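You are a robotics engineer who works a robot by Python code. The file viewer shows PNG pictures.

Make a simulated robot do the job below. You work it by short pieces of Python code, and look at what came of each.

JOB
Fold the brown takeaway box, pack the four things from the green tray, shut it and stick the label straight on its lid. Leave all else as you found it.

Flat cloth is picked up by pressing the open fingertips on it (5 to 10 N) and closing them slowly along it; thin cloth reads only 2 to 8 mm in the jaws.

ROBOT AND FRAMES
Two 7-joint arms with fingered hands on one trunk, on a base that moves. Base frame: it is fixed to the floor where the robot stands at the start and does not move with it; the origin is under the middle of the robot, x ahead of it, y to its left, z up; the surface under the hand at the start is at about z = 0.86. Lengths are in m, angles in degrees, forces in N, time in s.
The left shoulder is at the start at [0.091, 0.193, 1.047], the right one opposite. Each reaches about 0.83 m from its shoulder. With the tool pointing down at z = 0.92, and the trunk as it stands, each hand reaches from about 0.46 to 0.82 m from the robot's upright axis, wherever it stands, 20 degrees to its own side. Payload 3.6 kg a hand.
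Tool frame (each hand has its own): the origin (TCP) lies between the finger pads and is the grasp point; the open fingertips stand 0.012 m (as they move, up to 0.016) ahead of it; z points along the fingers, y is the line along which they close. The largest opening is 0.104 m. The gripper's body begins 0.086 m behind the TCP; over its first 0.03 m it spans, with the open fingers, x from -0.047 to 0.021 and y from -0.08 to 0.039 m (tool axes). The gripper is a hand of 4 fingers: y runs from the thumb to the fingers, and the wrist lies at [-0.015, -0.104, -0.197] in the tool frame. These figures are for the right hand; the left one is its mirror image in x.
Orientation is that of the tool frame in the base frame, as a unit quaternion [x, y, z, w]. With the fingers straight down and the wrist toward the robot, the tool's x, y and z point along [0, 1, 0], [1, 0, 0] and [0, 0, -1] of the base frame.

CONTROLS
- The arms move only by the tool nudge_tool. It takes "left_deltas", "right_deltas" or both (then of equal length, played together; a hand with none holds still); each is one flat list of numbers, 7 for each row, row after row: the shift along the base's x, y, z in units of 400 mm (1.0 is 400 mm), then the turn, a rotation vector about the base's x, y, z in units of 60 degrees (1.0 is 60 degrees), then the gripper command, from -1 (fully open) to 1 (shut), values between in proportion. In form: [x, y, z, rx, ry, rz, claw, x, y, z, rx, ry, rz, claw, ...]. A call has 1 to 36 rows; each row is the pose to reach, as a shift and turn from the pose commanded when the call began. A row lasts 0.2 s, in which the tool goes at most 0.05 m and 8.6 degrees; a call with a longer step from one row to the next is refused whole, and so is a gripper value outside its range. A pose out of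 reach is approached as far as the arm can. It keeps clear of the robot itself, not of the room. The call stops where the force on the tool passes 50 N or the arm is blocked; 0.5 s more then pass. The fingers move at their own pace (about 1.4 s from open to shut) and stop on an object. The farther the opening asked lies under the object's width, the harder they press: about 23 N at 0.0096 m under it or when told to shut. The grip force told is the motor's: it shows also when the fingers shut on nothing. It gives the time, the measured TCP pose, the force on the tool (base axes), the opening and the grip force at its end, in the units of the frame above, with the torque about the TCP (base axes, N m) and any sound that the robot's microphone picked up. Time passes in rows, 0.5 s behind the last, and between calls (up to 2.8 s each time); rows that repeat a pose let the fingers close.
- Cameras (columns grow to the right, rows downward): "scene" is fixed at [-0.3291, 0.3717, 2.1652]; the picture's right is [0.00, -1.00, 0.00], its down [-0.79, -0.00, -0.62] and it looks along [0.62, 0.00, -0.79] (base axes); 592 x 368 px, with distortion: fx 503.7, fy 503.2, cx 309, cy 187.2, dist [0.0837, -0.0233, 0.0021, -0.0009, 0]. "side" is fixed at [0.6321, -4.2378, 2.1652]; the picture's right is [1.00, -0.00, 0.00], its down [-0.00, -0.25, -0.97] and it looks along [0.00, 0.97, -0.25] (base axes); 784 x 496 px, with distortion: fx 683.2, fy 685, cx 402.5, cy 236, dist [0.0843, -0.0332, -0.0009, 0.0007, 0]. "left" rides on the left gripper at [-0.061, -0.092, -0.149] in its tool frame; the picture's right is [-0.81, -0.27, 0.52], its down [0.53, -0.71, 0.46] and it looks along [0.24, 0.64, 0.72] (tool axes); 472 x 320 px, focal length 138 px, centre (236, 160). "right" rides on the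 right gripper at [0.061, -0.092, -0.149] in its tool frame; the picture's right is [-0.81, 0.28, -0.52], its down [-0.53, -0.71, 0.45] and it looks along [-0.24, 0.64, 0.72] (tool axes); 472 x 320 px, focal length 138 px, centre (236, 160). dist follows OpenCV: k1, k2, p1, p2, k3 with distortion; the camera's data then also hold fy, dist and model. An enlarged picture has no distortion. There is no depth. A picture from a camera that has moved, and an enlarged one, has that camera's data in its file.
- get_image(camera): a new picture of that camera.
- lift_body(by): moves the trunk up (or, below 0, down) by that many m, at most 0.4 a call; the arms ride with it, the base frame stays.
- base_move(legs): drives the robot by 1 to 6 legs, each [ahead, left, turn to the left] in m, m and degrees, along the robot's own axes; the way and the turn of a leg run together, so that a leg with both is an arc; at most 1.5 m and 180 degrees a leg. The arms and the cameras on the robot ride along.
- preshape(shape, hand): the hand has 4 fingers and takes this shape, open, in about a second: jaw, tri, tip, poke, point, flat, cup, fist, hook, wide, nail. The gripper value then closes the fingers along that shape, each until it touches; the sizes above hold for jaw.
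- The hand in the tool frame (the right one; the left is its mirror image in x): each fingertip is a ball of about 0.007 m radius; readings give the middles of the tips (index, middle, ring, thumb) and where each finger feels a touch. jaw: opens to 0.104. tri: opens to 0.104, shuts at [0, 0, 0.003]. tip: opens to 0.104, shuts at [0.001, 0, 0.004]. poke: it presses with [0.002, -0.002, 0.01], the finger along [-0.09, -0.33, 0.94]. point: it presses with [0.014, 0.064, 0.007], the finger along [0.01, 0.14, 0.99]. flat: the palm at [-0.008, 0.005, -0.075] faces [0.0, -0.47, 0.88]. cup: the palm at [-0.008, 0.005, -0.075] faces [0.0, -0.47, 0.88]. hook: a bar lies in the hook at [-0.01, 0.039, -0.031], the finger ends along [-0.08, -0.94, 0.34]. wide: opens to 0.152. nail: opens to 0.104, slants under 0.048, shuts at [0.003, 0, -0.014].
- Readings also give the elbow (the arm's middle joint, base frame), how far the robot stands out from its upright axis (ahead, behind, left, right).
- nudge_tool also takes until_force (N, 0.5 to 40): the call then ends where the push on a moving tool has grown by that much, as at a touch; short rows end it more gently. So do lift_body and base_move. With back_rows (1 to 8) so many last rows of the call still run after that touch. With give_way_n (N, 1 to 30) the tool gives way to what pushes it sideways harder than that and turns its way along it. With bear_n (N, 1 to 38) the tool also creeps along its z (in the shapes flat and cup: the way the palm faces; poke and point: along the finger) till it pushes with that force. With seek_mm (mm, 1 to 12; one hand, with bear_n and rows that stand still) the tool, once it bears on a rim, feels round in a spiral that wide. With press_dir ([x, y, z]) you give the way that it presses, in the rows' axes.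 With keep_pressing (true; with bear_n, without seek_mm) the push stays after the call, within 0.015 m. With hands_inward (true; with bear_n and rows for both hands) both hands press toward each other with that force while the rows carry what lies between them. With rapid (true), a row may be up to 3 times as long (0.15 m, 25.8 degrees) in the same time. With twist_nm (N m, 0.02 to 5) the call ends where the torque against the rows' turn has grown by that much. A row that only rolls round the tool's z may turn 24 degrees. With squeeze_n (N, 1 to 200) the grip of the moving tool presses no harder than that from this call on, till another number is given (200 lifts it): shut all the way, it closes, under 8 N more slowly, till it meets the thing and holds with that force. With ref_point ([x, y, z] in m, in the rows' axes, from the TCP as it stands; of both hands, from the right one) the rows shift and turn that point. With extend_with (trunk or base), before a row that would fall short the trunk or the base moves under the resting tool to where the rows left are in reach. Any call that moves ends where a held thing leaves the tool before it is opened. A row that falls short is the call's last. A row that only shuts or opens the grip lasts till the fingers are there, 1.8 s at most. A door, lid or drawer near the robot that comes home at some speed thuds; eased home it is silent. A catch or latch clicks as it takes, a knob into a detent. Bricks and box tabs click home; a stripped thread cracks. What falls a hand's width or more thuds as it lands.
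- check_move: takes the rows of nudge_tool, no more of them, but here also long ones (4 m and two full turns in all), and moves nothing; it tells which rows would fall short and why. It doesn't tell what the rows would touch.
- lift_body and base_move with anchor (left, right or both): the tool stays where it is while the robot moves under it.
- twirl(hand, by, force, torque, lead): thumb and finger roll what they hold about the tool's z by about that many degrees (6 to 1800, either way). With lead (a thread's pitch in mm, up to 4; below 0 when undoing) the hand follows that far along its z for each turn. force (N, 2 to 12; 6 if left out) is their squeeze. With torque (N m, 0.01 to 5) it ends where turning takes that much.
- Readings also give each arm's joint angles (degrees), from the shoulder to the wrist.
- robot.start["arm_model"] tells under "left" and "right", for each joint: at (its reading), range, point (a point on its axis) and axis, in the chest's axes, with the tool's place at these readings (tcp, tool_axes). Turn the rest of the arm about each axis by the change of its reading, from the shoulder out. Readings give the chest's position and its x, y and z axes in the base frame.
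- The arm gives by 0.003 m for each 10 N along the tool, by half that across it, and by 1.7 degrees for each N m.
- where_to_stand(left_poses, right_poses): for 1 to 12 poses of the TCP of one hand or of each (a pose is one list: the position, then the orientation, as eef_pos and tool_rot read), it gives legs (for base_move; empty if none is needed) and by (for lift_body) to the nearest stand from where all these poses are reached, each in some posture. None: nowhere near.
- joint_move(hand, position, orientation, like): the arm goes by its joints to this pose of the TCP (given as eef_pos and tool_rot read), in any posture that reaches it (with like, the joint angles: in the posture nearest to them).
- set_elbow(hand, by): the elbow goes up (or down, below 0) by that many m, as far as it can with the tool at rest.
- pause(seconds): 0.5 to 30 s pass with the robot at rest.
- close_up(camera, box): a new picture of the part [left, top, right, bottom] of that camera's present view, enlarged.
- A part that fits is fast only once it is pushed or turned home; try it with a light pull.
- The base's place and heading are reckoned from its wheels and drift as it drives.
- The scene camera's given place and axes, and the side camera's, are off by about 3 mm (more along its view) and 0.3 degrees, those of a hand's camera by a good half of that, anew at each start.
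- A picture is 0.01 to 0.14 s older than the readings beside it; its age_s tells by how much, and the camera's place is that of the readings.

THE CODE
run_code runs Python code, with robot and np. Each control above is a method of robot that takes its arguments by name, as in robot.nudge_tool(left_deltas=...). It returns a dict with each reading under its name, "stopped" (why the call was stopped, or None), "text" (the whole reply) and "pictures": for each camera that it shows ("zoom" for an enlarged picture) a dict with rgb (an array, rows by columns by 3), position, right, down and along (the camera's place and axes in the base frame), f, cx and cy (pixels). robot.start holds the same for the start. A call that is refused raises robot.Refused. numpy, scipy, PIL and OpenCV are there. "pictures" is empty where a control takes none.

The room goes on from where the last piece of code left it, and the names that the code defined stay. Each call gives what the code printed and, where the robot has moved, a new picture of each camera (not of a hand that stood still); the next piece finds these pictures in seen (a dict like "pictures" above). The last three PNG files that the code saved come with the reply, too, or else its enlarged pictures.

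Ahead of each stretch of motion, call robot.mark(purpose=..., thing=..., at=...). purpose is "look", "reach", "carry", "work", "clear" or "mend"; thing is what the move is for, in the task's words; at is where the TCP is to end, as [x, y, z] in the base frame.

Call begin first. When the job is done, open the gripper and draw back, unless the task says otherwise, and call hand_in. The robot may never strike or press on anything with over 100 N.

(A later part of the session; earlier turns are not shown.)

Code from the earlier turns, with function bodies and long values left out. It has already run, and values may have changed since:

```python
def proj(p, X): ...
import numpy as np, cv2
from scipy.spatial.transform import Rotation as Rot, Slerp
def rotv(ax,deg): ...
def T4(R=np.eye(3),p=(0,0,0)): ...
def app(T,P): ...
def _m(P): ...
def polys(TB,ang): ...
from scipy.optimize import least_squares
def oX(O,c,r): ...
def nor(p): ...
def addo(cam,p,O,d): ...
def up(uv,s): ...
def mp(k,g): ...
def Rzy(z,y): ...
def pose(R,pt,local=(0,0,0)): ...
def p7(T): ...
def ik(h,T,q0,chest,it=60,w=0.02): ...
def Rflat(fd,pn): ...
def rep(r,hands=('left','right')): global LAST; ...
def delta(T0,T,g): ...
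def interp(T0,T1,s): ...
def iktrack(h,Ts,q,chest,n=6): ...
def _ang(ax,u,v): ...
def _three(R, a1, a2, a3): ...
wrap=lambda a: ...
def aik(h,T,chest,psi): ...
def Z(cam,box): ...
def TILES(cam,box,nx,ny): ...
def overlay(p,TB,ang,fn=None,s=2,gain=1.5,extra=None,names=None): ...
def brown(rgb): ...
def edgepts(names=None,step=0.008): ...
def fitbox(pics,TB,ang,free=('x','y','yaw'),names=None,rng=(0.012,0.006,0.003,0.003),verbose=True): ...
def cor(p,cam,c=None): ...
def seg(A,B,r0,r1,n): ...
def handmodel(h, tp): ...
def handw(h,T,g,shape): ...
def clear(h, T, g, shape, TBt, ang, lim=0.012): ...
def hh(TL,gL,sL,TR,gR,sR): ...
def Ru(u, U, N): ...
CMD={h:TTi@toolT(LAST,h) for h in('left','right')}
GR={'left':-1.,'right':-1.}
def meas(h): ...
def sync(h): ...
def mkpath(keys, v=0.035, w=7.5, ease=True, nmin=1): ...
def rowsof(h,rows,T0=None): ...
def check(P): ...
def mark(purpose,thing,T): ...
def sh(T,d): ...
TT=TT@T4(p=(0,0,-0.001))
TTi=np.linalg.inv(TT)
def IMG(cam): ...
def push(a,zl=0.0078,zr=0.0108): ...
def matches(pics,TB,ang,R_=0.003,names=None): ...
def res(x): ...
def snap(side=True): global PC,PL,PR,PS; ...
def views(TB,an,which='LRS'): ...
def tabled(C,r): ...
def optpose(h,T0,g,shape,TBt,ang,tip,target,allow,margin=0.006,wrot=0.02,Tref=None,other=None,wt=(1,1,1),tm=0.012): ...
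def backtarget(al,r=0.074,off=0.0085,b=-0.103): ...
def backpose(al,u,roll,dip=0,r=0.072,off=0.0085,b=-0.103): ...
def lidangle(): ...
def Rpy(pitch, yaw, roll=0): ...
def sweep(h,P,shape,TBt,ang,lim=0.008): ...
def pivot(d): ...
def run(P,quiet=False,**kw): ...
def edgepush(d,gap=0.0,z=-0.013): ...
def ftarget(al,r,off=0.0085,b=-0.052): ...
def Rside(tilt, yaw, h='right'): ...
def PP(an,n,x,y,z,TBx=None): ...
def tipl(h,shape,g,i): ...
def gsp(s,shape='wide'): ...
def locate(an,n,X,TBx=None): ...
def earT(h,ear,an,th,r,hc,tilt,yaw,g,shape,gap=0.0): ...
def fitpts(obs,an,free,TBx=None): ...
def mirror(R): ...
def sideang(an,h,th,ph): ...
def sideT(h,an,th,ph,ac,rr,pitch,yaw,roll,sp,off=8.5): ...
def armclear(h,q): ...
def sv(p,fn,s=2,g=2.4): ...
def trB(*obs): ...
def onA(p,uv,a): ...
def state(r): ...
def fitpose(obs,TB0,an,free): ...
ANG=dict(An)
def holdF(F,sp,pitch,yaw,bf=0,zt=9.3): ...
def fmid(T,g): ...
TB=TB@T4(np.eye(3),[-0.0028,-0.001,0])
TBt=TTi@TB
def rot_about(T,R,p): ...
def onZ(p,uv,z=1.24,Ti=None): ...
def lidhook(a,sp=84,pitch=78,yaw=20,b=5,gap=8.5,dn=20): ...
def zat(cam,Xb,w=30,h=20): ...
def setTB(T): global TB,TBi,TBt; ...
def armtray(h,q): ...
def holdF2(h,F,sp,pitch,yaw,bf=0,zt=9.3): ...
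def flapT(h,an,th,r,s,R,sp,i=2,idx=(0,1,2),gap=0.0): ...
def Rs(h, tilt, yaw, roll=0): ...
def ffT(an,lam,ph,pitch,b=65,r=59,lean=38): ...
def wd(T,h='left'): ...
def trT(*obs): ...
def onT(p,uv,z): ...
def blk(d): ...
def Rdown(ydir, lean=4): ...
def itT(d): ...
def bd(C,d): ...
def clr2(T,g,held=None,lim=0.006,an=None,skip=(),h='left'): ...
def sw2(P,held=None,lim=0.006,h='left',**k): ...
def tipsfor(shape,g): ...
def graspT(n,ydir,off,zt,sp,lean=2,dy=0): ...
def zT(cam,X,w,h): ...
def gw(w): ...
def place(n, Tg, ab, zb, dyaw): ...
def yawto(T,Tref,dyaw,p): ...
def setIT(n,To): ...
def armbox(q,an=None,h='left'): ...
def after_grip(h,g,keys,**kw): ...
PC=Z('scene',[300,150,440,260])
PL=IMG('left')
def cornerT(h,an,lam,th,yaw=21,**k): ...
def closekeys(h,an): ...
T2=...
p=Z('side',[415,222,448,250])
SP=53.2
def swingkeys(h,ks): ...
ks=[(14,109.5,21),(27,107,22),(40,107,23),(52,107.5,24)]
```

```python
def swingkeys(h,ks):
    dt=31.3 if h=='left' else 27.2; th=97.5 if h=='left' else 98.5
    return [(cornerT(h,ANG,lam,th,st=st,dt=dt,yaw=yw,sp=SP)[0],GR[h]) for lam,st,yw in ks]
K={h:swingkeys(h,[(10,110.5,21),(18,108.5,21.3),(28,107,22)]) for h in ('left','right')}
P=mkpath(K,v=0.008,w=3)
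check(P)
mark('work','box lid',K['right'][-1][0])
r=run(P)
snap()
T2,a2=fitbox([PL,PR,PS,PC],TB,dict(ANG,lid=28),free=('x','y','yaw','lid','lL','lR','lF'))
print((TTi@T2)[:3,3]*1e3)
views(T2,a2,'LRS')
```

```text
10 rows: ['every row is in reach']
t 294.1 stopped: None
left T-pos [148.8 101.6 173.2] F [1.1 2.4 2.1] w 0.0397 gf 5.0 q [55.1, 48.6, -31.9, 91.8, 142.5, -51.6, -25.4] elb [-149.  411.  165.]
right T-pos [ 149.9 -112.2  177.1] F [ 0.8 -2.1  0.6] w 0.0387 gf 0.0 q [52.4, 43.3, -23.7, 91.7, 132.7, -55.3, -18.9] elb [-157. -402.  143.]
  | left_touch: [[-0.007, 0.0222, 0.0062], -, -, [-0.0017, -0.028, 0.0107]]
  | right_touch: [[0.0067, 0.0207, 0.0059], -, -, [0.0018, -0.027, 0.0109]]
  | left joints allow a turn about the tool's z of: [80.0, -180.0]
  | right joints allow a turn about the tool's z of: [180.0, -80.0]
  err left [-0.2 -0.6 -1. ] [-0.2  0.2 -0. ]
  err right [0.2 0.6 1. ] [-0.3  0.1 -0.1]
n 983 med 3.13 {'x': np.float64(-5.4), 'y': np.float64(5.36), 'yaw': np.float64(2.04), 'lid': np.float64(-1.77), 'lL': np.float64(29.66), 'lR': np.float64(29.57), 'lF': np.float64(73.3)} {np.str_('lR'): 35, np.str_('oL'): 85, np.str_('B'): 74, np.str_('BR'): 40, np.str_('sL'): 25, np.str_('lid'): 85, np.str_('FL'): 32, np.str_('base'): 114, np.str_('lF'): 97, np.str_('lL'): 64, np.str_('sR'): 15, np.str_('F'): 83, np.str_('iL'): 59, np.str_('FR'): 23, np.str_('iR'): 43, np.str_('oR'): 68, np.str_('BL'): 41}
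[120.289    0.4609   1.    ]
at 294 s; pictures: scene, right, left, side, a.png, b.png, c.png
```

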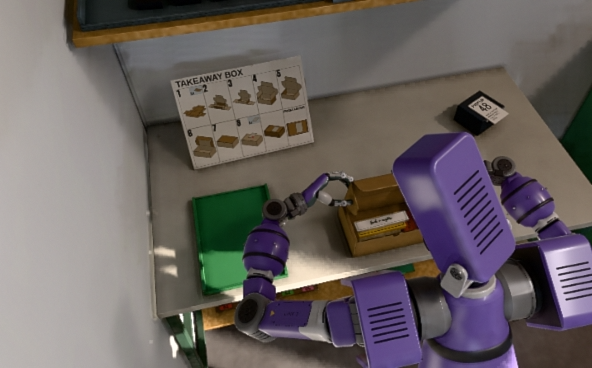

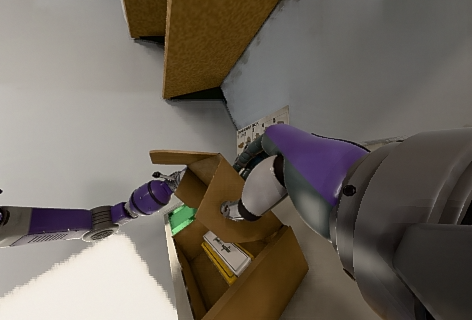

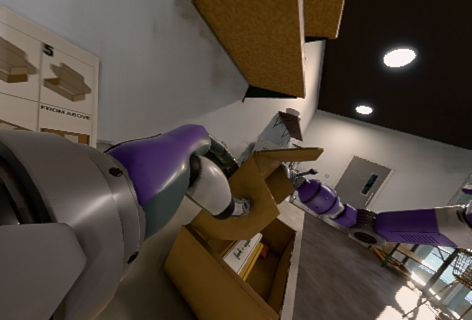

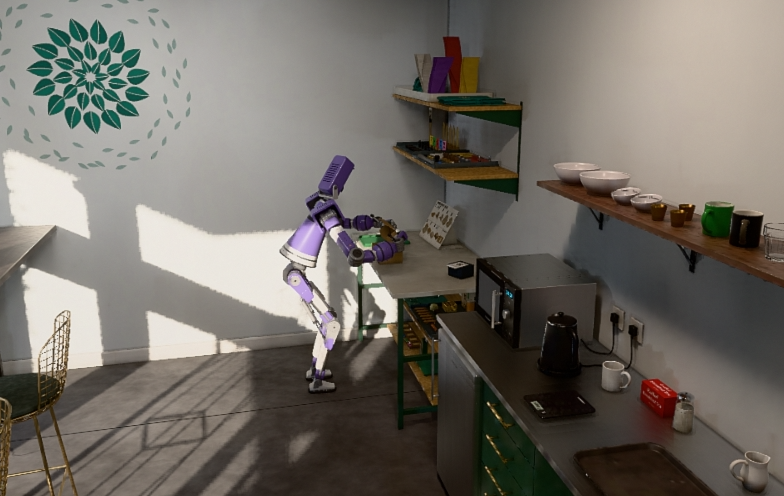

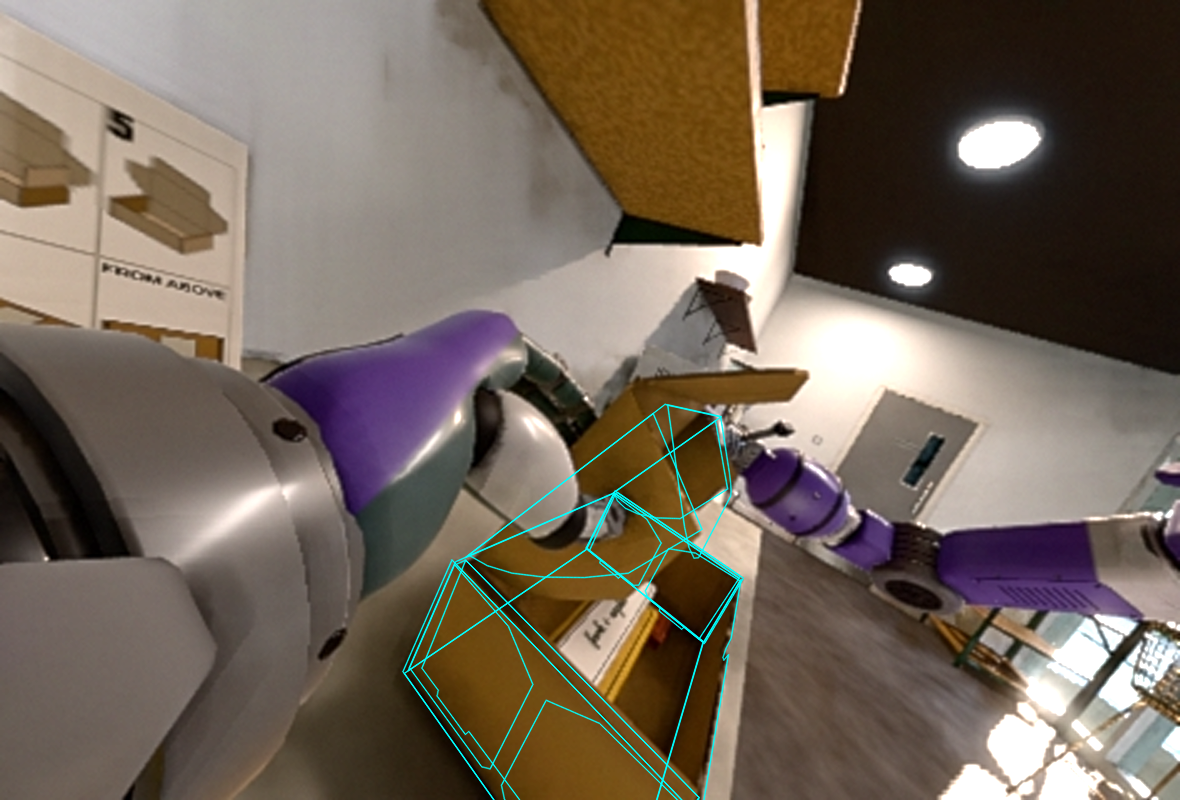

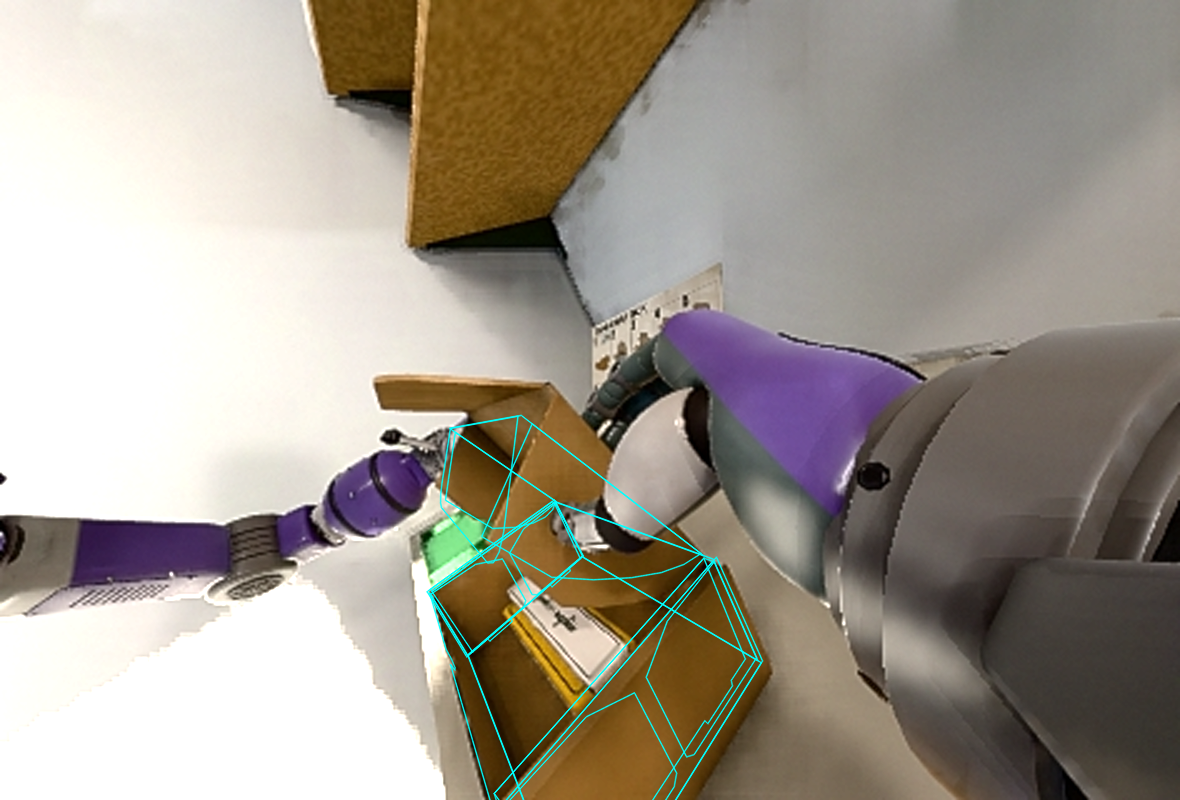

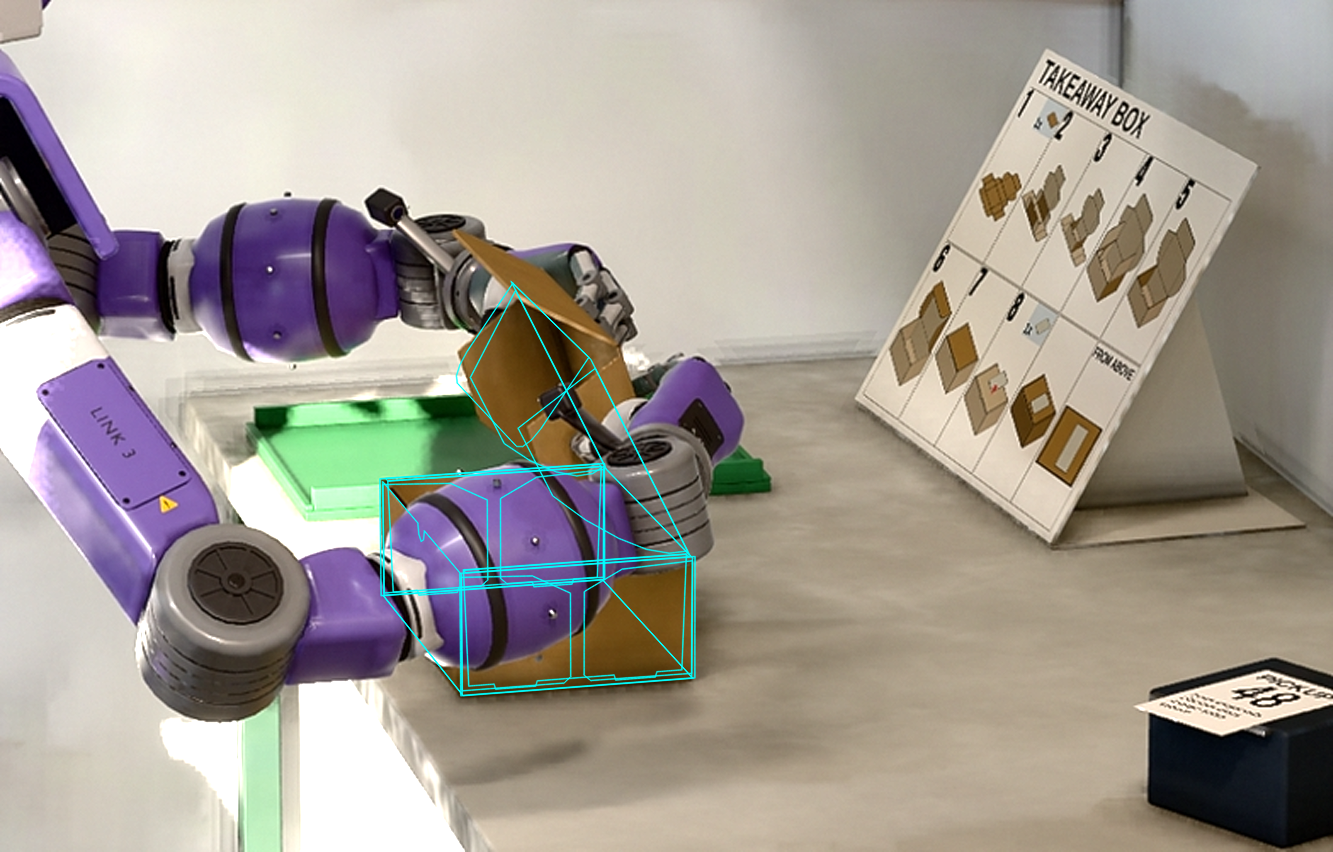

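```python
an=dict(ANG,lid=20)
T2,a2=fitbox([PL,PR,PS,PC],TB,an,free=('x','y','yaw'),names=['base','F','B','oL','oR','sL','sR'])
print((TTi@T2)[:3,3]*1e3)
T2,a2=fitbox([PL,PR,PS,PC],T2,a2,free=('x','y','yaw','lid','lF'),rng=(0.008,0.004,0.003))
print((TTi@T2)[:3,3]*1e3)
views(T2,a2,'LRS')
```

```text
n 463 med 2.42 {'x': np.float64(-5.96), 'y': np.float64(4.94), 'yaw': np.float64(1.46)} {np.str_('B'): 73, np.str_('sL'): 27, np.str_('base'): 111, np.str_('sR'): 16, np.str_('F'): 84, np.str_('oR'): 71, np.str_('oL'): 81}
[119.726    0.0498   1.    ]
n 1111 med 2.43 {'x': np.float64(0.35), 'y': np.float64(-0.5), 'yaw': np.float64(0.56), 'lid': np.float64(-2.16), 'lF': np.float64(-0.04)} {np.str_('lR'): 46, np.str_('oL'): 83, np.str_('B'): 73, np.str_('BR'): 40, np.str_('sL'): 29, np.str_('lid'): 134, np.str_('FL'): 32, np.str_('base'): 109, np.str_('lF'): 137, np.str_('lL'): 89, np.str_('sR'): 13, np.str_('F'): 83, np.str_('iL'): 58, np.str_('FR'): 24, np.str_('iR'): 49, np.str_('oR'): 70, np.str_('BL'): 42}
[120.0839  -0.4491   1.    ]
at 294 s; pictures: a.png, b.png, c.png
```

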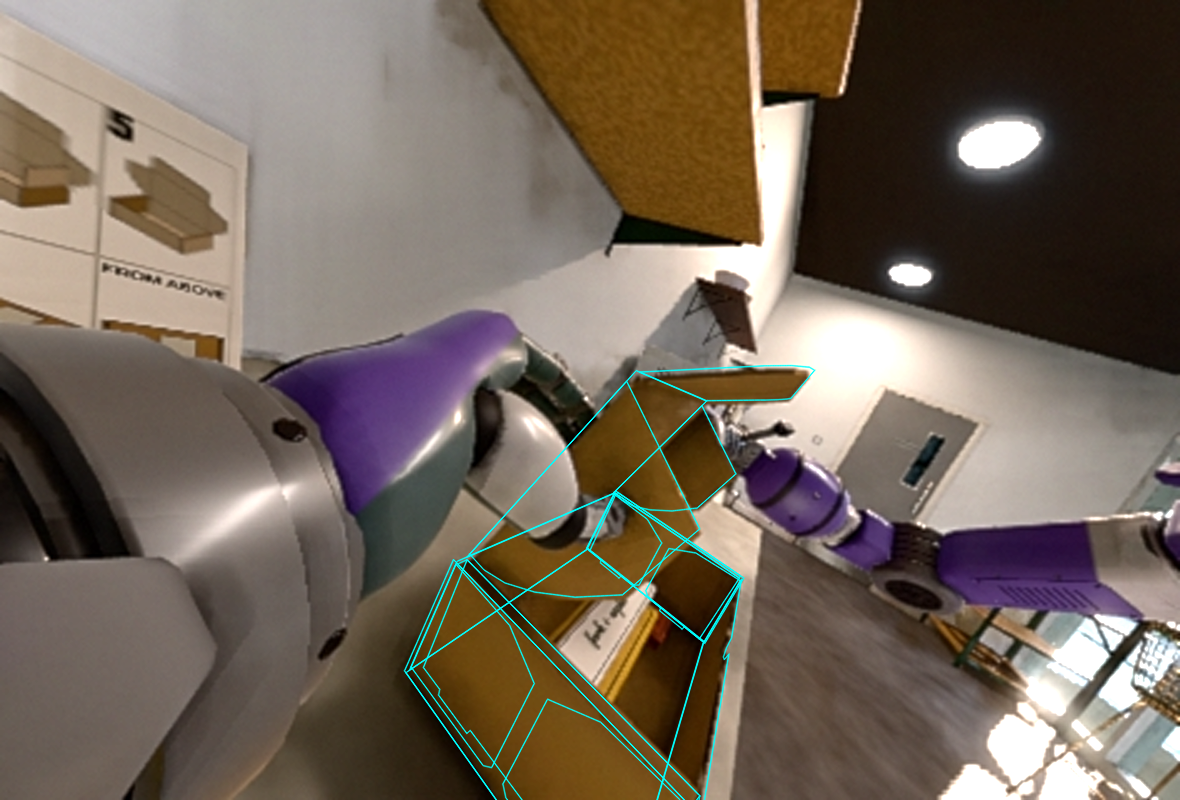

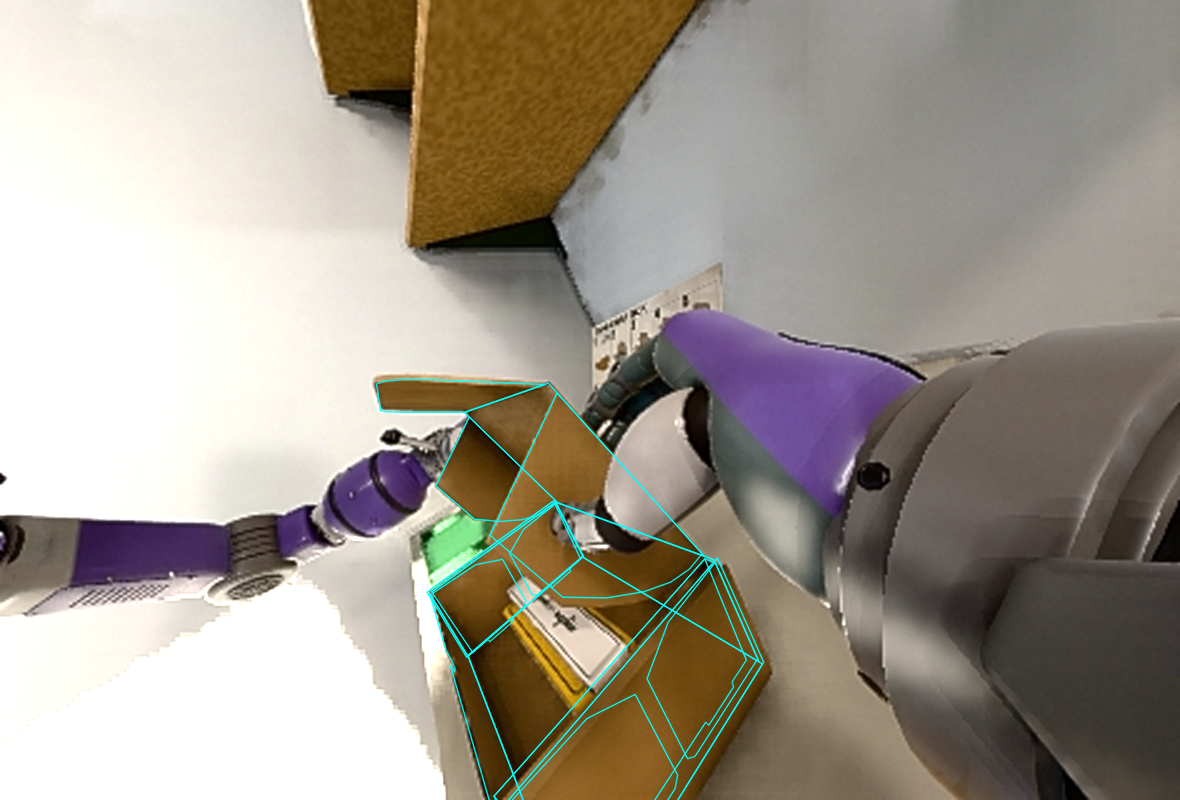

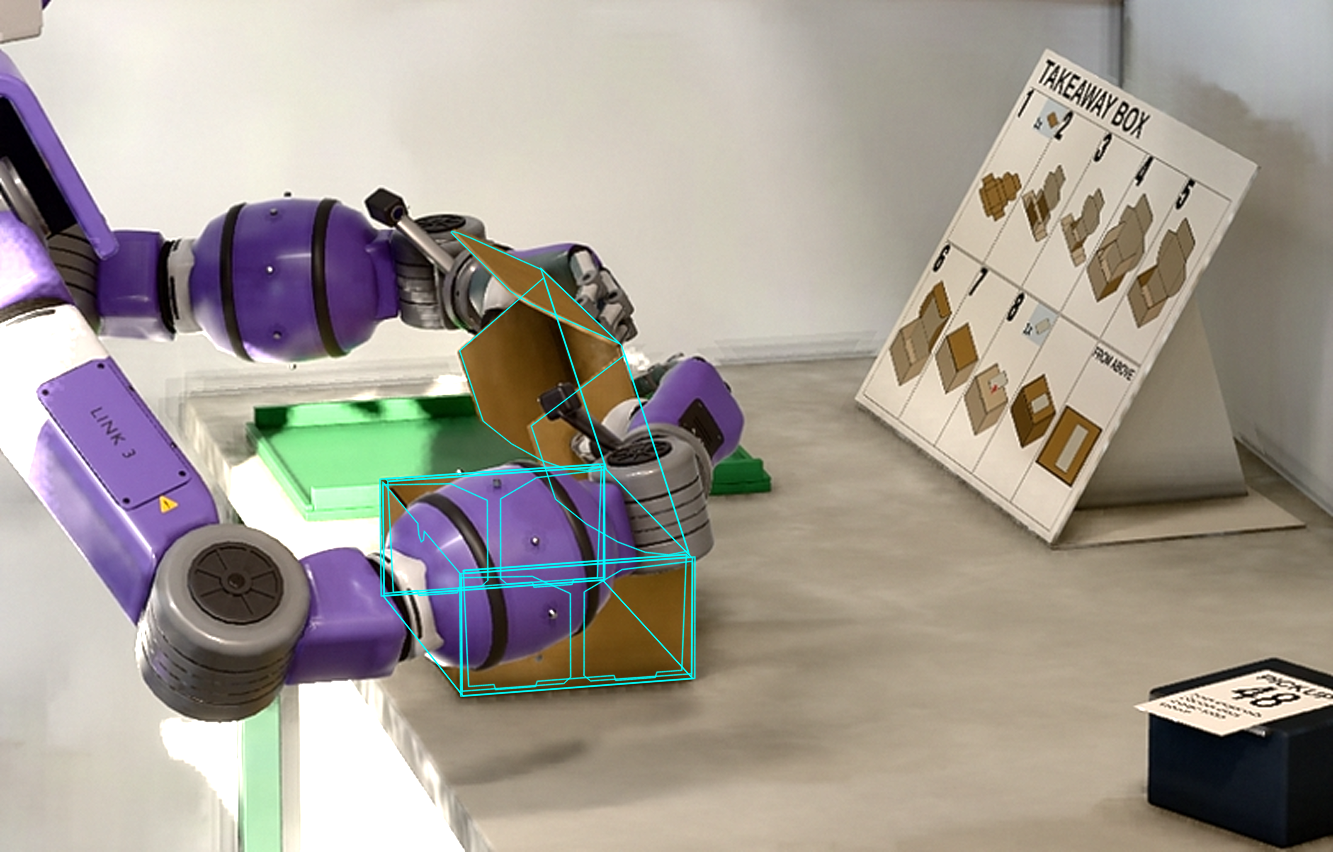

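```python
ZL=Z('left',[150,180,310,300]); ZR=Z('right',[160,180,320,300])
sv(ZL,'a.png',2.2,1.8); sv(ZR,'b.png',2.2,1.4)
overlay(PC,T2,a2,'c.png',s=2.5)
```

```text
at 294 s; pictures: a.png, b.png, c.png
```

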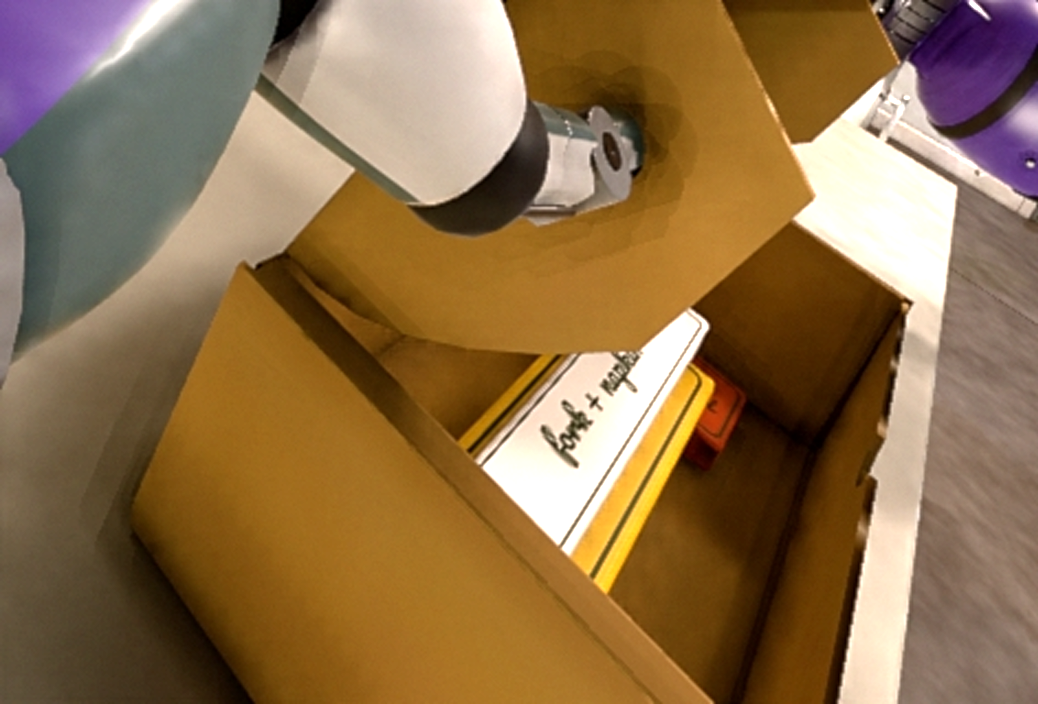

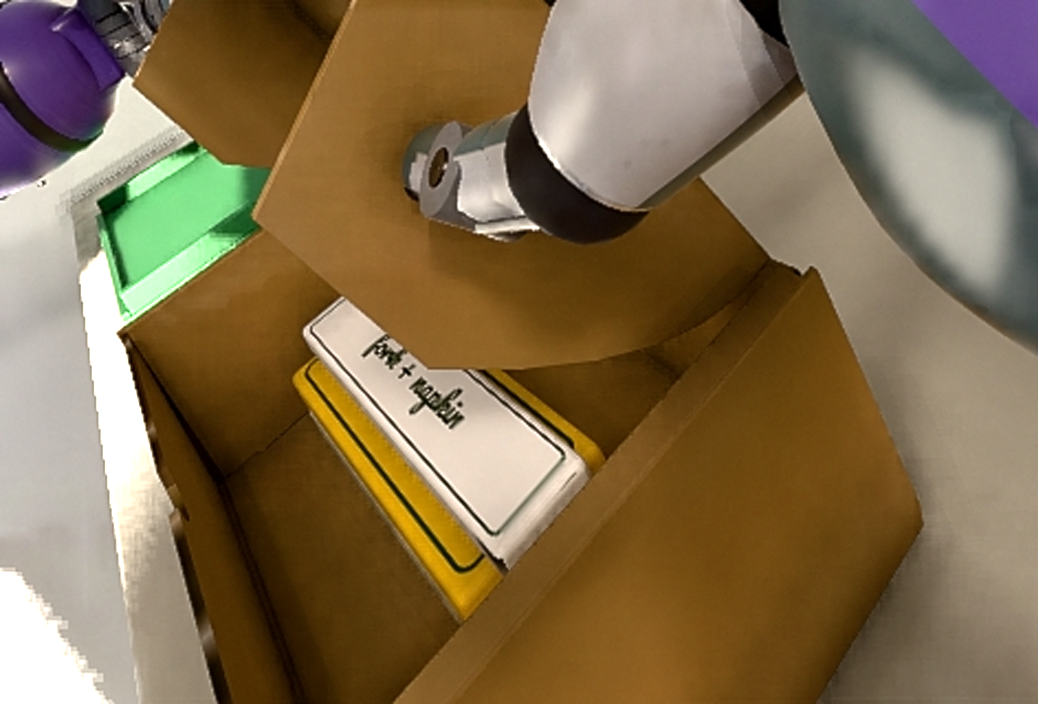

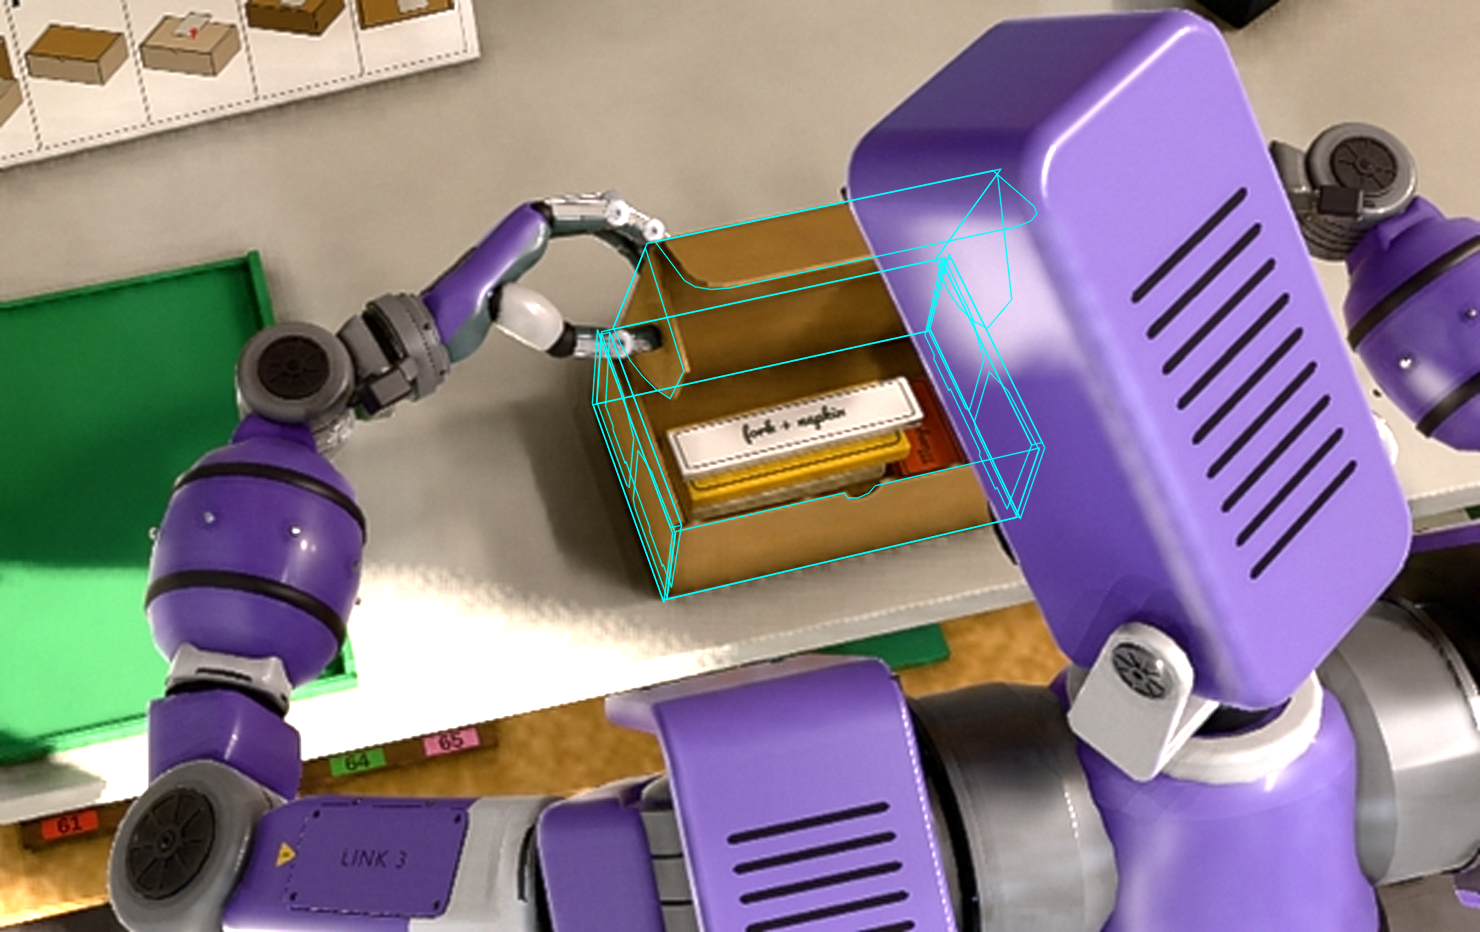

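```python
Pq=polys(np.eye(4),dict(ANG,lid=18))
for n in ('oL','sL','iL','oR','B','F'): print(n,(Pq[n]*1e3).round(1).tolist())
def uvs(u,s): return (np.array(u)+0.5)/s-0.5
pts=[(ZL,uvs((245,263),2.2),(77,121.3,82)),(ZL,uvs((133,520),2.2),(77,121.3,0)),(ZL,uvs((910,303),2.2),(-78,-120,82)),
     (ZR,uvs((815,268),2.2),(77,-121.3,82)),(ZR,uvs((922,522),2.2),(77,-121.3,0)),(ZR,uvs((120,333),2.2),(-78,120,82))]
def fitpts(pts,T0):
    def mk(x): return T0@T4(rotv((0,0,1),x[2]),(x[0]/1e3,x[1]/1e3,0))
    def f(x):
        T=mk(x); o=[]
        for p,u,X in pts:
            Xw=app(T,np.array(X)/1e3); o+=list((proj(p,Xw)-u)*((Xw-p['position'])@p['along'])/p['f']*1e3)
        return np.array(o)
    s=least_squares(f,np.zeros(3)); T=mk(s.x); Tt=TTi@T
    print('res',s.fun.round(1),'pos',(Tt[:3,3]*1e3).round(1),'yaw',np.degrees(np.arctan2(Tt[1,0],Tt[0,0])).round(2)); return T
T3=fitpts(pts,TB)
```

```text
(obs, TB0, an, free)
oL [[-78.4, 120.1, 0.0], [-78.4, 120.1, 82.4], [78.4, 120.1, 82.4], [78.4, 120.1, 0.0]]
sL [[-74.5, 120.1, 82.4], [-74.5, 113.2, 82.4], [74.5, 113.2, 82.4], [74.5, 120.1, 82.4]]
iL [[-74.5, 113.2, 82.4], [-71.5, 113.2, 4.0], [-54.6, 113.2, 4.0], [-53.6, 113.2, 0.5], [-26.8, 113.2, 0.5], [-25.8, 113.2, 4.0], [25.8, 113.2, 4.0], [26.8, 113.2, 0.5], [53.6, 113.2, 0.5], [54.6, 113.2, 4.0], [71.5, 113.2, 4.0], [74.5, 113.2, 82.4]]
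oR [[-78.4, -120.1, 0.0], [-78.4, -120.1, 82.4], [78.4, -120.1, 82.4], [78.4, -120.1, 0.0]]
B [[76.9, -117.7, 0.0], [76.9, 117.7, 0.0], [77.4, 117.7, 80.9], [77.4, -117.7, 80.9]]
F [[-76.9, -117.7, 0.0], [-76.9, 117.7, 0.0], [-76.9, 117.7, 80.9], [-76.9, 9.9, 80.9], [-76.9, 6.9, 74.0], [-76.9, 0.0, 71.0], [-76.9, -6.9, 74.0], [-76.9, -9.9, 80.9], [-76.9, -117.7, 80.9]]
res [ 0.3 -2.4 -0.  -2.7  2.2 -2.6 -2.1 -0.3 -1.2 -1.5 -2.4  0.6] pos [119.7  -5.    1. ] yaw 0.87
at 294 s; pictures: none, as the robot has not moved
```

```python
pts=[(ZL,uvs((245,263),2.2),(78.4,121.3,82.4)),(ZL,uvs((133,520),2.2),(78.4,121.3,0)),(ZL,uvs((910,303),2.2),(-78.4,-120,82.4)),
     (ZR,uvs((815,268),2.2),(78.4,-121.3,82.4)),(ZR,uvs((922,522),2.2),(78.4,-121.3,0)),(ZR,uvs((120,333),2.2),(-78.4,120,82.4))]
T3=fitpts(pts,TB)
T4_,a4=fitbox([PL,PR,ZL,ZR],T3,dict(ANG,lid=17.8),free=('x','y','yaw','lid','lF','lL','lR'),rng=(0.004,0.003,0.003))
print((TTi@T4_)[:3,3]*1e3,a4)
for h in ('left','right'):
    tp=app(meas(h),np.array([tipl(h,'jaw',GR[h],j) for j in range(4)]))
    print(h,locate(a4,'lid',tp,TTi@T4_).round(1).tolist())
overlay(ZL,T4_,a4,'a.png',s=2.2); overlay(ZR,T4_,a4,'b.png',s=2.2); overlay(PS,T4_,a4,'c.png',s=1.7);
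```

```text
res [ 0.  -3.2 -0.4 -3.3  3.4 -2.2 -1.8 -1.2 -0.9 -2.1 -3.6  1. ] pos [119.1  -5.    1. ] yaw 0.87
n 893 med 2.32 {'x': np.float64(2.47), 'y': np.float64(-2.46), 'yaw': np.float64(-0.54), 'lid': np.float64(1.2), 'lF': np.float64(-5.55), 'lL': np.float64(-9.04), 'lR': np.float64(-0.94)} {np.str_('lR'): 64, np.str_('oL'): 72, np.str_('B'): 73, np.str_('BR'): 31, np.str_('sL'): 27, np.str_('FL'): 33, np.str_('lid'): 81, np.str_('base'): 38, np.str_('lF'): 67, np.str_('lL'): 69, np.str_('sR'): 26, np.str_('F'): 83, np.str_('iL'): 44, np.str_('FR'): 31, np.str_('iR'): 53, np.str_('oR'): 69, np.str_('BL'): 32}
[121.5878  -7.4282   1.    ] {'B': 89.7, 'BL': 90, 'BR': 90, 'F': 90, 'FL': 90, 'FR': 90, 'lid': np.float64(19.003526822425787), 'oR': 90, 'sR': 90, 'iR': 90, 'lL': np.float64(86.96467664983983), 'lR': np.float64(95.06143810253329), 'lF': np.float64(40.0485787218779), 'oL': 90, 'sL': 90, 'iL': 90}
left [[269.1, 94.2, -3.6], [252.6, 96.2, -7.1], [236.8, 101.9, -12.0], [255.8, 116.4, 43.2]]
right [[272.6, -90.7, -5.3], [256.1, -93.2, -8.7], [240.5, -99.4, -13.5], [259.6, -111.7, 42.2]]
at 294 s; pictures: a.png, b.png, c.png
```

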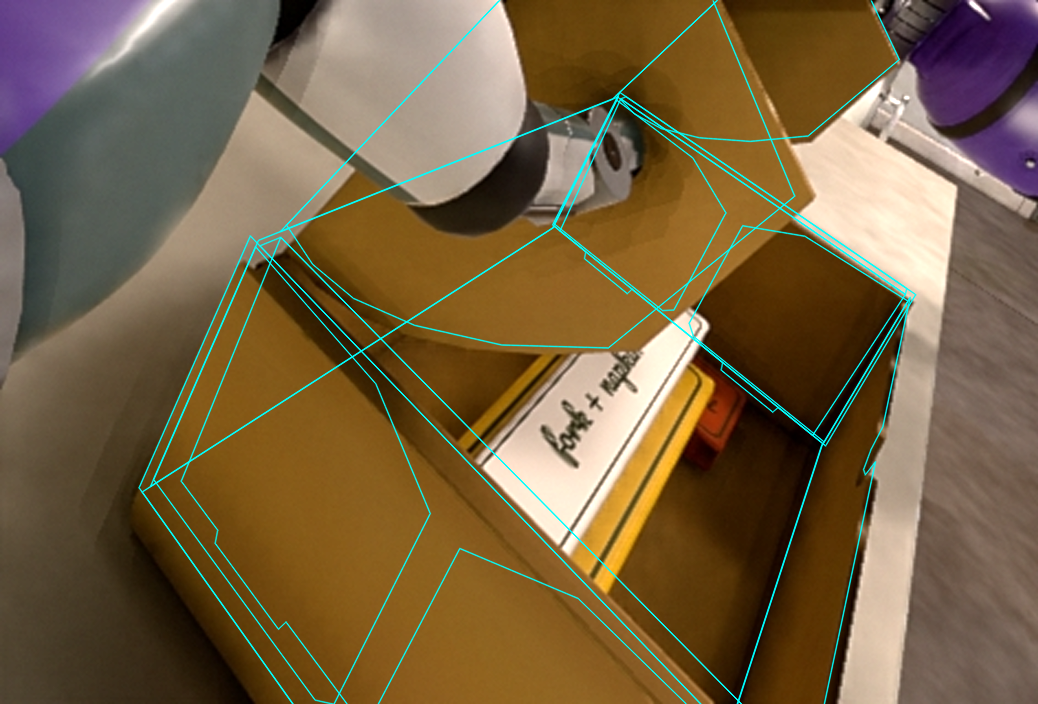

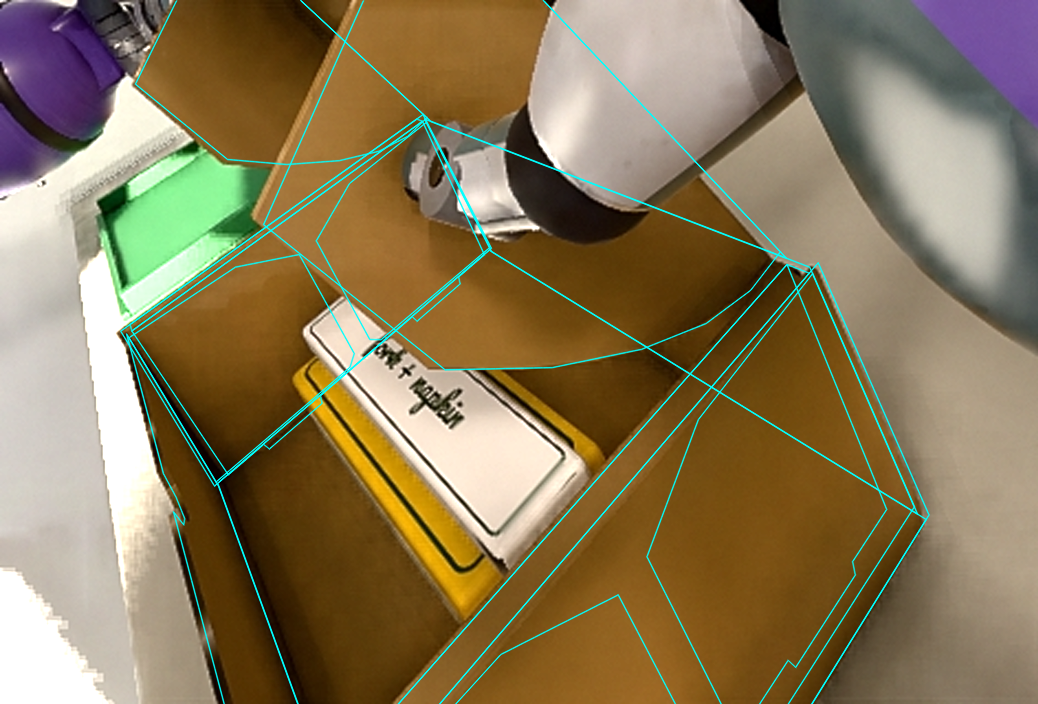

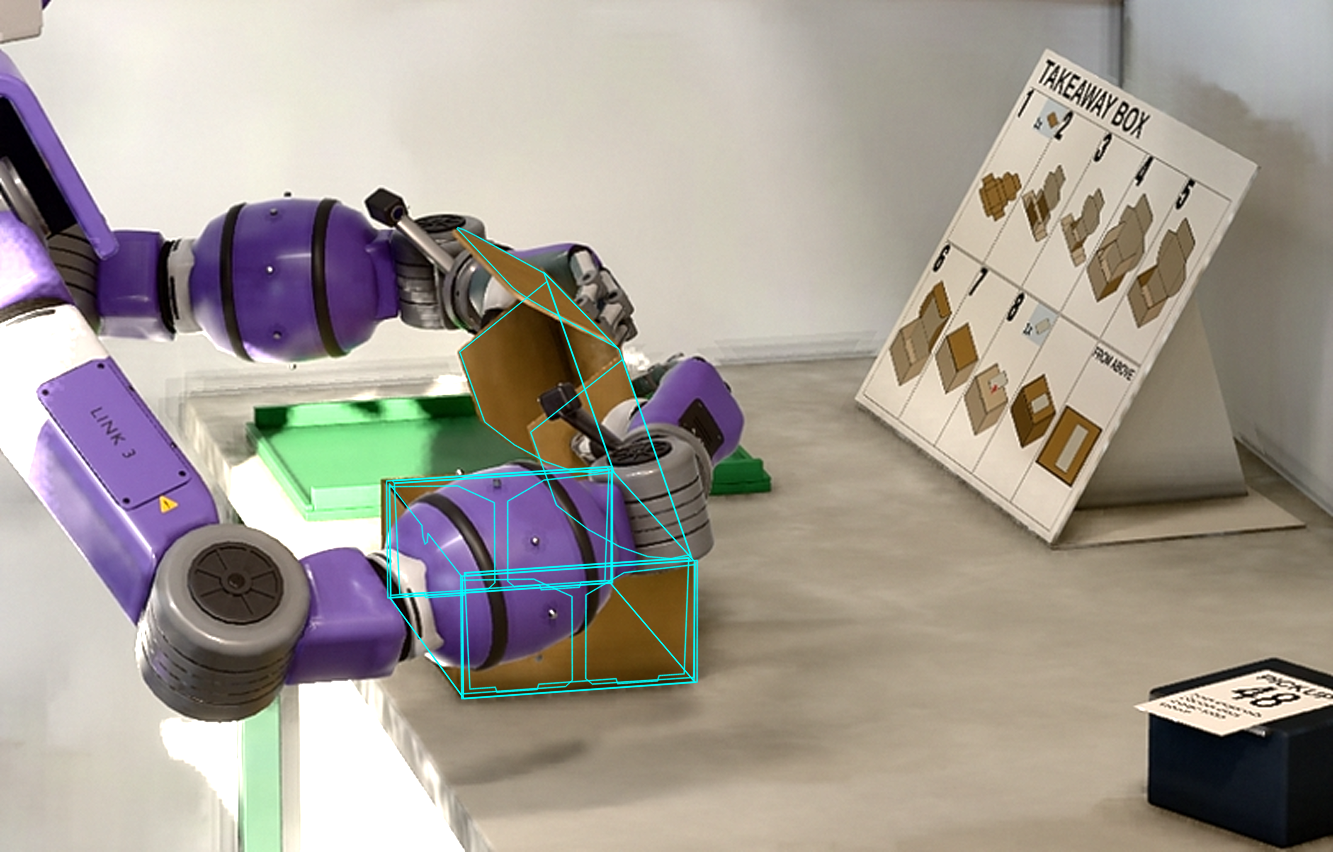

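```python
Tn=TT@T4(rotv((0,0,1),1.2),(0.1202,-0.002,0.001)); setTB(Tn); ANG.update(lid=17.5,lL=97,lR=95,lF=45.6)
for h in ('left','right'):
    tp=app(meas(h),np.array([tipl(h,'jaw',GR[h],j) for j in range(4)]))
    print(h,locate(ANG,'lid',tp).round(1).tolist())
def sk(h,lam,st,yw,th,lead=0):
    T,g,a,sp=cornerT(h,ANG,lam,th,st=st,dt=40.3,yaw=yw,sp=SP)
    return T,a
KK={}
for h,th in (('left',96.5),('right',94)):
    KK[h]=[]
    print(h,(CMD[h][:3,3]*1e3).round(1))
    for lam,st,yw in [(17.5,99,22),(30,98,22),(41,98,23),(52,99,24)]:
        T,a=sk(h,lam,st+(2 if h=='right' else 0),yw,th); KK[h].append((T,GR[h]))
        print('  ',(T[:3,3]*1e3).round(1),lam,clear(h,T,GR[h],'jaw',TBt,a,0.02),int(wd(T,h)),(app(T,np.array([.015 if h=='left' else -.015,-.104,-.197]))*1e3).round())
```

```text
left [[268.4, 88.0, -3.3], [251.9, 89.9, -7.2], [236.3, 95.5, -12.6], [253.7, 110.9, 42.8]]
right [[272.7, -96.9, -2.1], [256.3, -99.5, -6.0], [240.9, -105.8, -11.1], [258.6, -117.2, 45.3]]
left [149.  102.2 174.2]
   [151.6 105.7 172.5] 17.5 lid:tip0+0 lL:tht+1 lid:tip1+1 lid:tip2+3 lL:tip2+6 lL:tip1+10 lL:tip0+11 lid:mid+12 lL:mid+13 lL:thm+16 455 [122. 327. 178.]
   [133.5 105.3 160. ] 30 lid:tip0+0 lL:tht+1 lid:tip1+1 lid:tip2+3 lL:tip2+6 lL:tip1+10 lL:tip0+11 lid:mid+12 lL:mid+13 lL:thm+16 446 [103. 326. 160.]
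   [119.7 104.6 146.7] 41 lid:tip0-1 lid:tip1+0 lL:tht+1 lid:tip2+3 lL:tip2+7 lL:tip1+10 lL:tip0+11 lid:mid+12 lL:mid+13 lL:thm+16 443 [ 93. 326. 144.]
   [107.8 103.9 131.6] 52 lid:tip0-1 lid:tip1+0 lL:tht+1 lid:tip2+2 lL:tip2+7 lL:tip1+11 lL:tip0+12 lid:mid+12 lL:mid+14 lL:thm+16 iL:tht+20 sL:tht+20 444 [ 84. 326. 128.]
right [ 149.7 -112.8  176.1]
   [ 155.7 -110.1  174.5] 17.5 lid:tip0+0 lR:tht+1 lid:tip1+1 lid:tip2+3 lR:tip2+6 lR:tip1+8 lR:tip0+10 lid:mid+12 lR:mid+13 lR:thm+17 468 [ 135. -332.  180.]
   [ 137.2 -110.4  161.9] 30 lid:tip0+0 lR:tht+1 lid:tip1+1 lid:tip2+3 lR:tip2+6 lR:tip1+8 lR:tip0+10 lid:mid+12 lR:mid+13 lR:thm+17 458 [ 116. -333.  162.]
   [ 123.  -110.3  148.4] 41 lid:tip0-1 lid:tip1+0 lR:tht+1 lid:tip2+3 lR:tip2+6 lR:tip1+9 lR:tip0+10 lid:mid+12 lR:mid+13 lR:thm+17 455 [ 105. -333.  146.]
   [ 110.9 -110.1  133. ] 52 lid:tip0-1 lid:tip1+0 lR:tht+1 lid:tip2+3 lR:tip2+6 lR:tip1+9 lR:tip0+11 lid:mid+12 lR:mid+13 lR:thm+17 455 [  96. -333.  129.]
at 294 s; pictures: none, as the robot has not moved
```

```python
KK={}
for h,th,db in (('left',96.5,-3.2),('right',94,-2.4)):
    KK[h]=[(sh(sk(h,lam,st+(1.5 if h=='right' else 0),yw,th)[0],(0,db/1e3,0)),GR[h]) for lam,st,yw in [(31,98,22),(42,98,23),(53,99,24)]]
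P=mkpath(KK,v=0.008,w=3)
check(P)
mark('work','box lid',KK['right'][-1][0])
r=run(P)
snap()
ZL=Z('left',[150,150,350,300]); ZR=Z('right',[122,150,322,300])
T2,a2=fitbox([PL,PR,PS,PC],TB,dict(ANG,lid=50),free=('x','y','yaw','lid'),rng=(0.008,0.004,0.003))
print((TTi@T2)[:3,3]*1e3)
views(T2,a2,'LRS')
```

```text
12 rows: ['every row is in reach']
t 297.2 stopped: None
left T-pos [107.1 101.7 129.6] F [-0.   2.4  1.6] w 0.037 gf 1.0 q [39.4, 44.1, -19.8, 96.5, 140.9, -55.8, -54.7] elb [-197.  400.  124.]
right T-pos [ 111.7 -112.   131.2] F [ 0.5 -0.9  0.8] w 0.0396 gf 0.0 q [42.4, 37.7, -15.7, 91.2, 133.9, -65.2, -50.3] elb [-185. -378.  106.]
  | left_touch: [[-0.0071, 0.021, 0.0067], [0.0101, 0.0191, 0.007], [0.0272, 0.0154, 0.0028], [-0.0026, -0.0259, 0.0103]]
  | right_touch: [[0.0061, 0.0213, 0.0061], -, -, [0.0006, -0.0252, 0.0102]]
  | left joints allow a turn about the tool's z of: [130.0, -50.0]
  | right joints allow a turn about the tool's z of: [230.0, -120.0]
  err left [ 0.1  1.1 -0.5] [-0.1  0.2  0.2]
  err right [1.3 0.5 0.1] [ 0.  -0.4  0.3]
n 960 med 1.93 {'x': np.float64(-3.4), 'y': np.float64(1.3), 'yaw': np.float64(0.56), 'lid': np.float64(1.31)} {np.str_('lR'): 31, np.str_('oL'): 84, np.str_('B'): 77, np.str_('BR'): 35, np.str_('sL'): 24, np.str_('FL'): 40, np.str_('lid'): 106, np.str_('base'): 146, np.str_('lF'): 51, np.str_('lL'): 50, np.str_('sR'): 15, np.str_('F'): 95, np.str_('iL'): 60, np.str_('FR'): 9, np.str_('iR'): 32, np.str_('oR'): 72, np.str_('BL'): 33}
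[116.7699  -0.7675   1.    ]
at 297 s; pictures: scene, right, left, side, a.png, b.png, c.png
```

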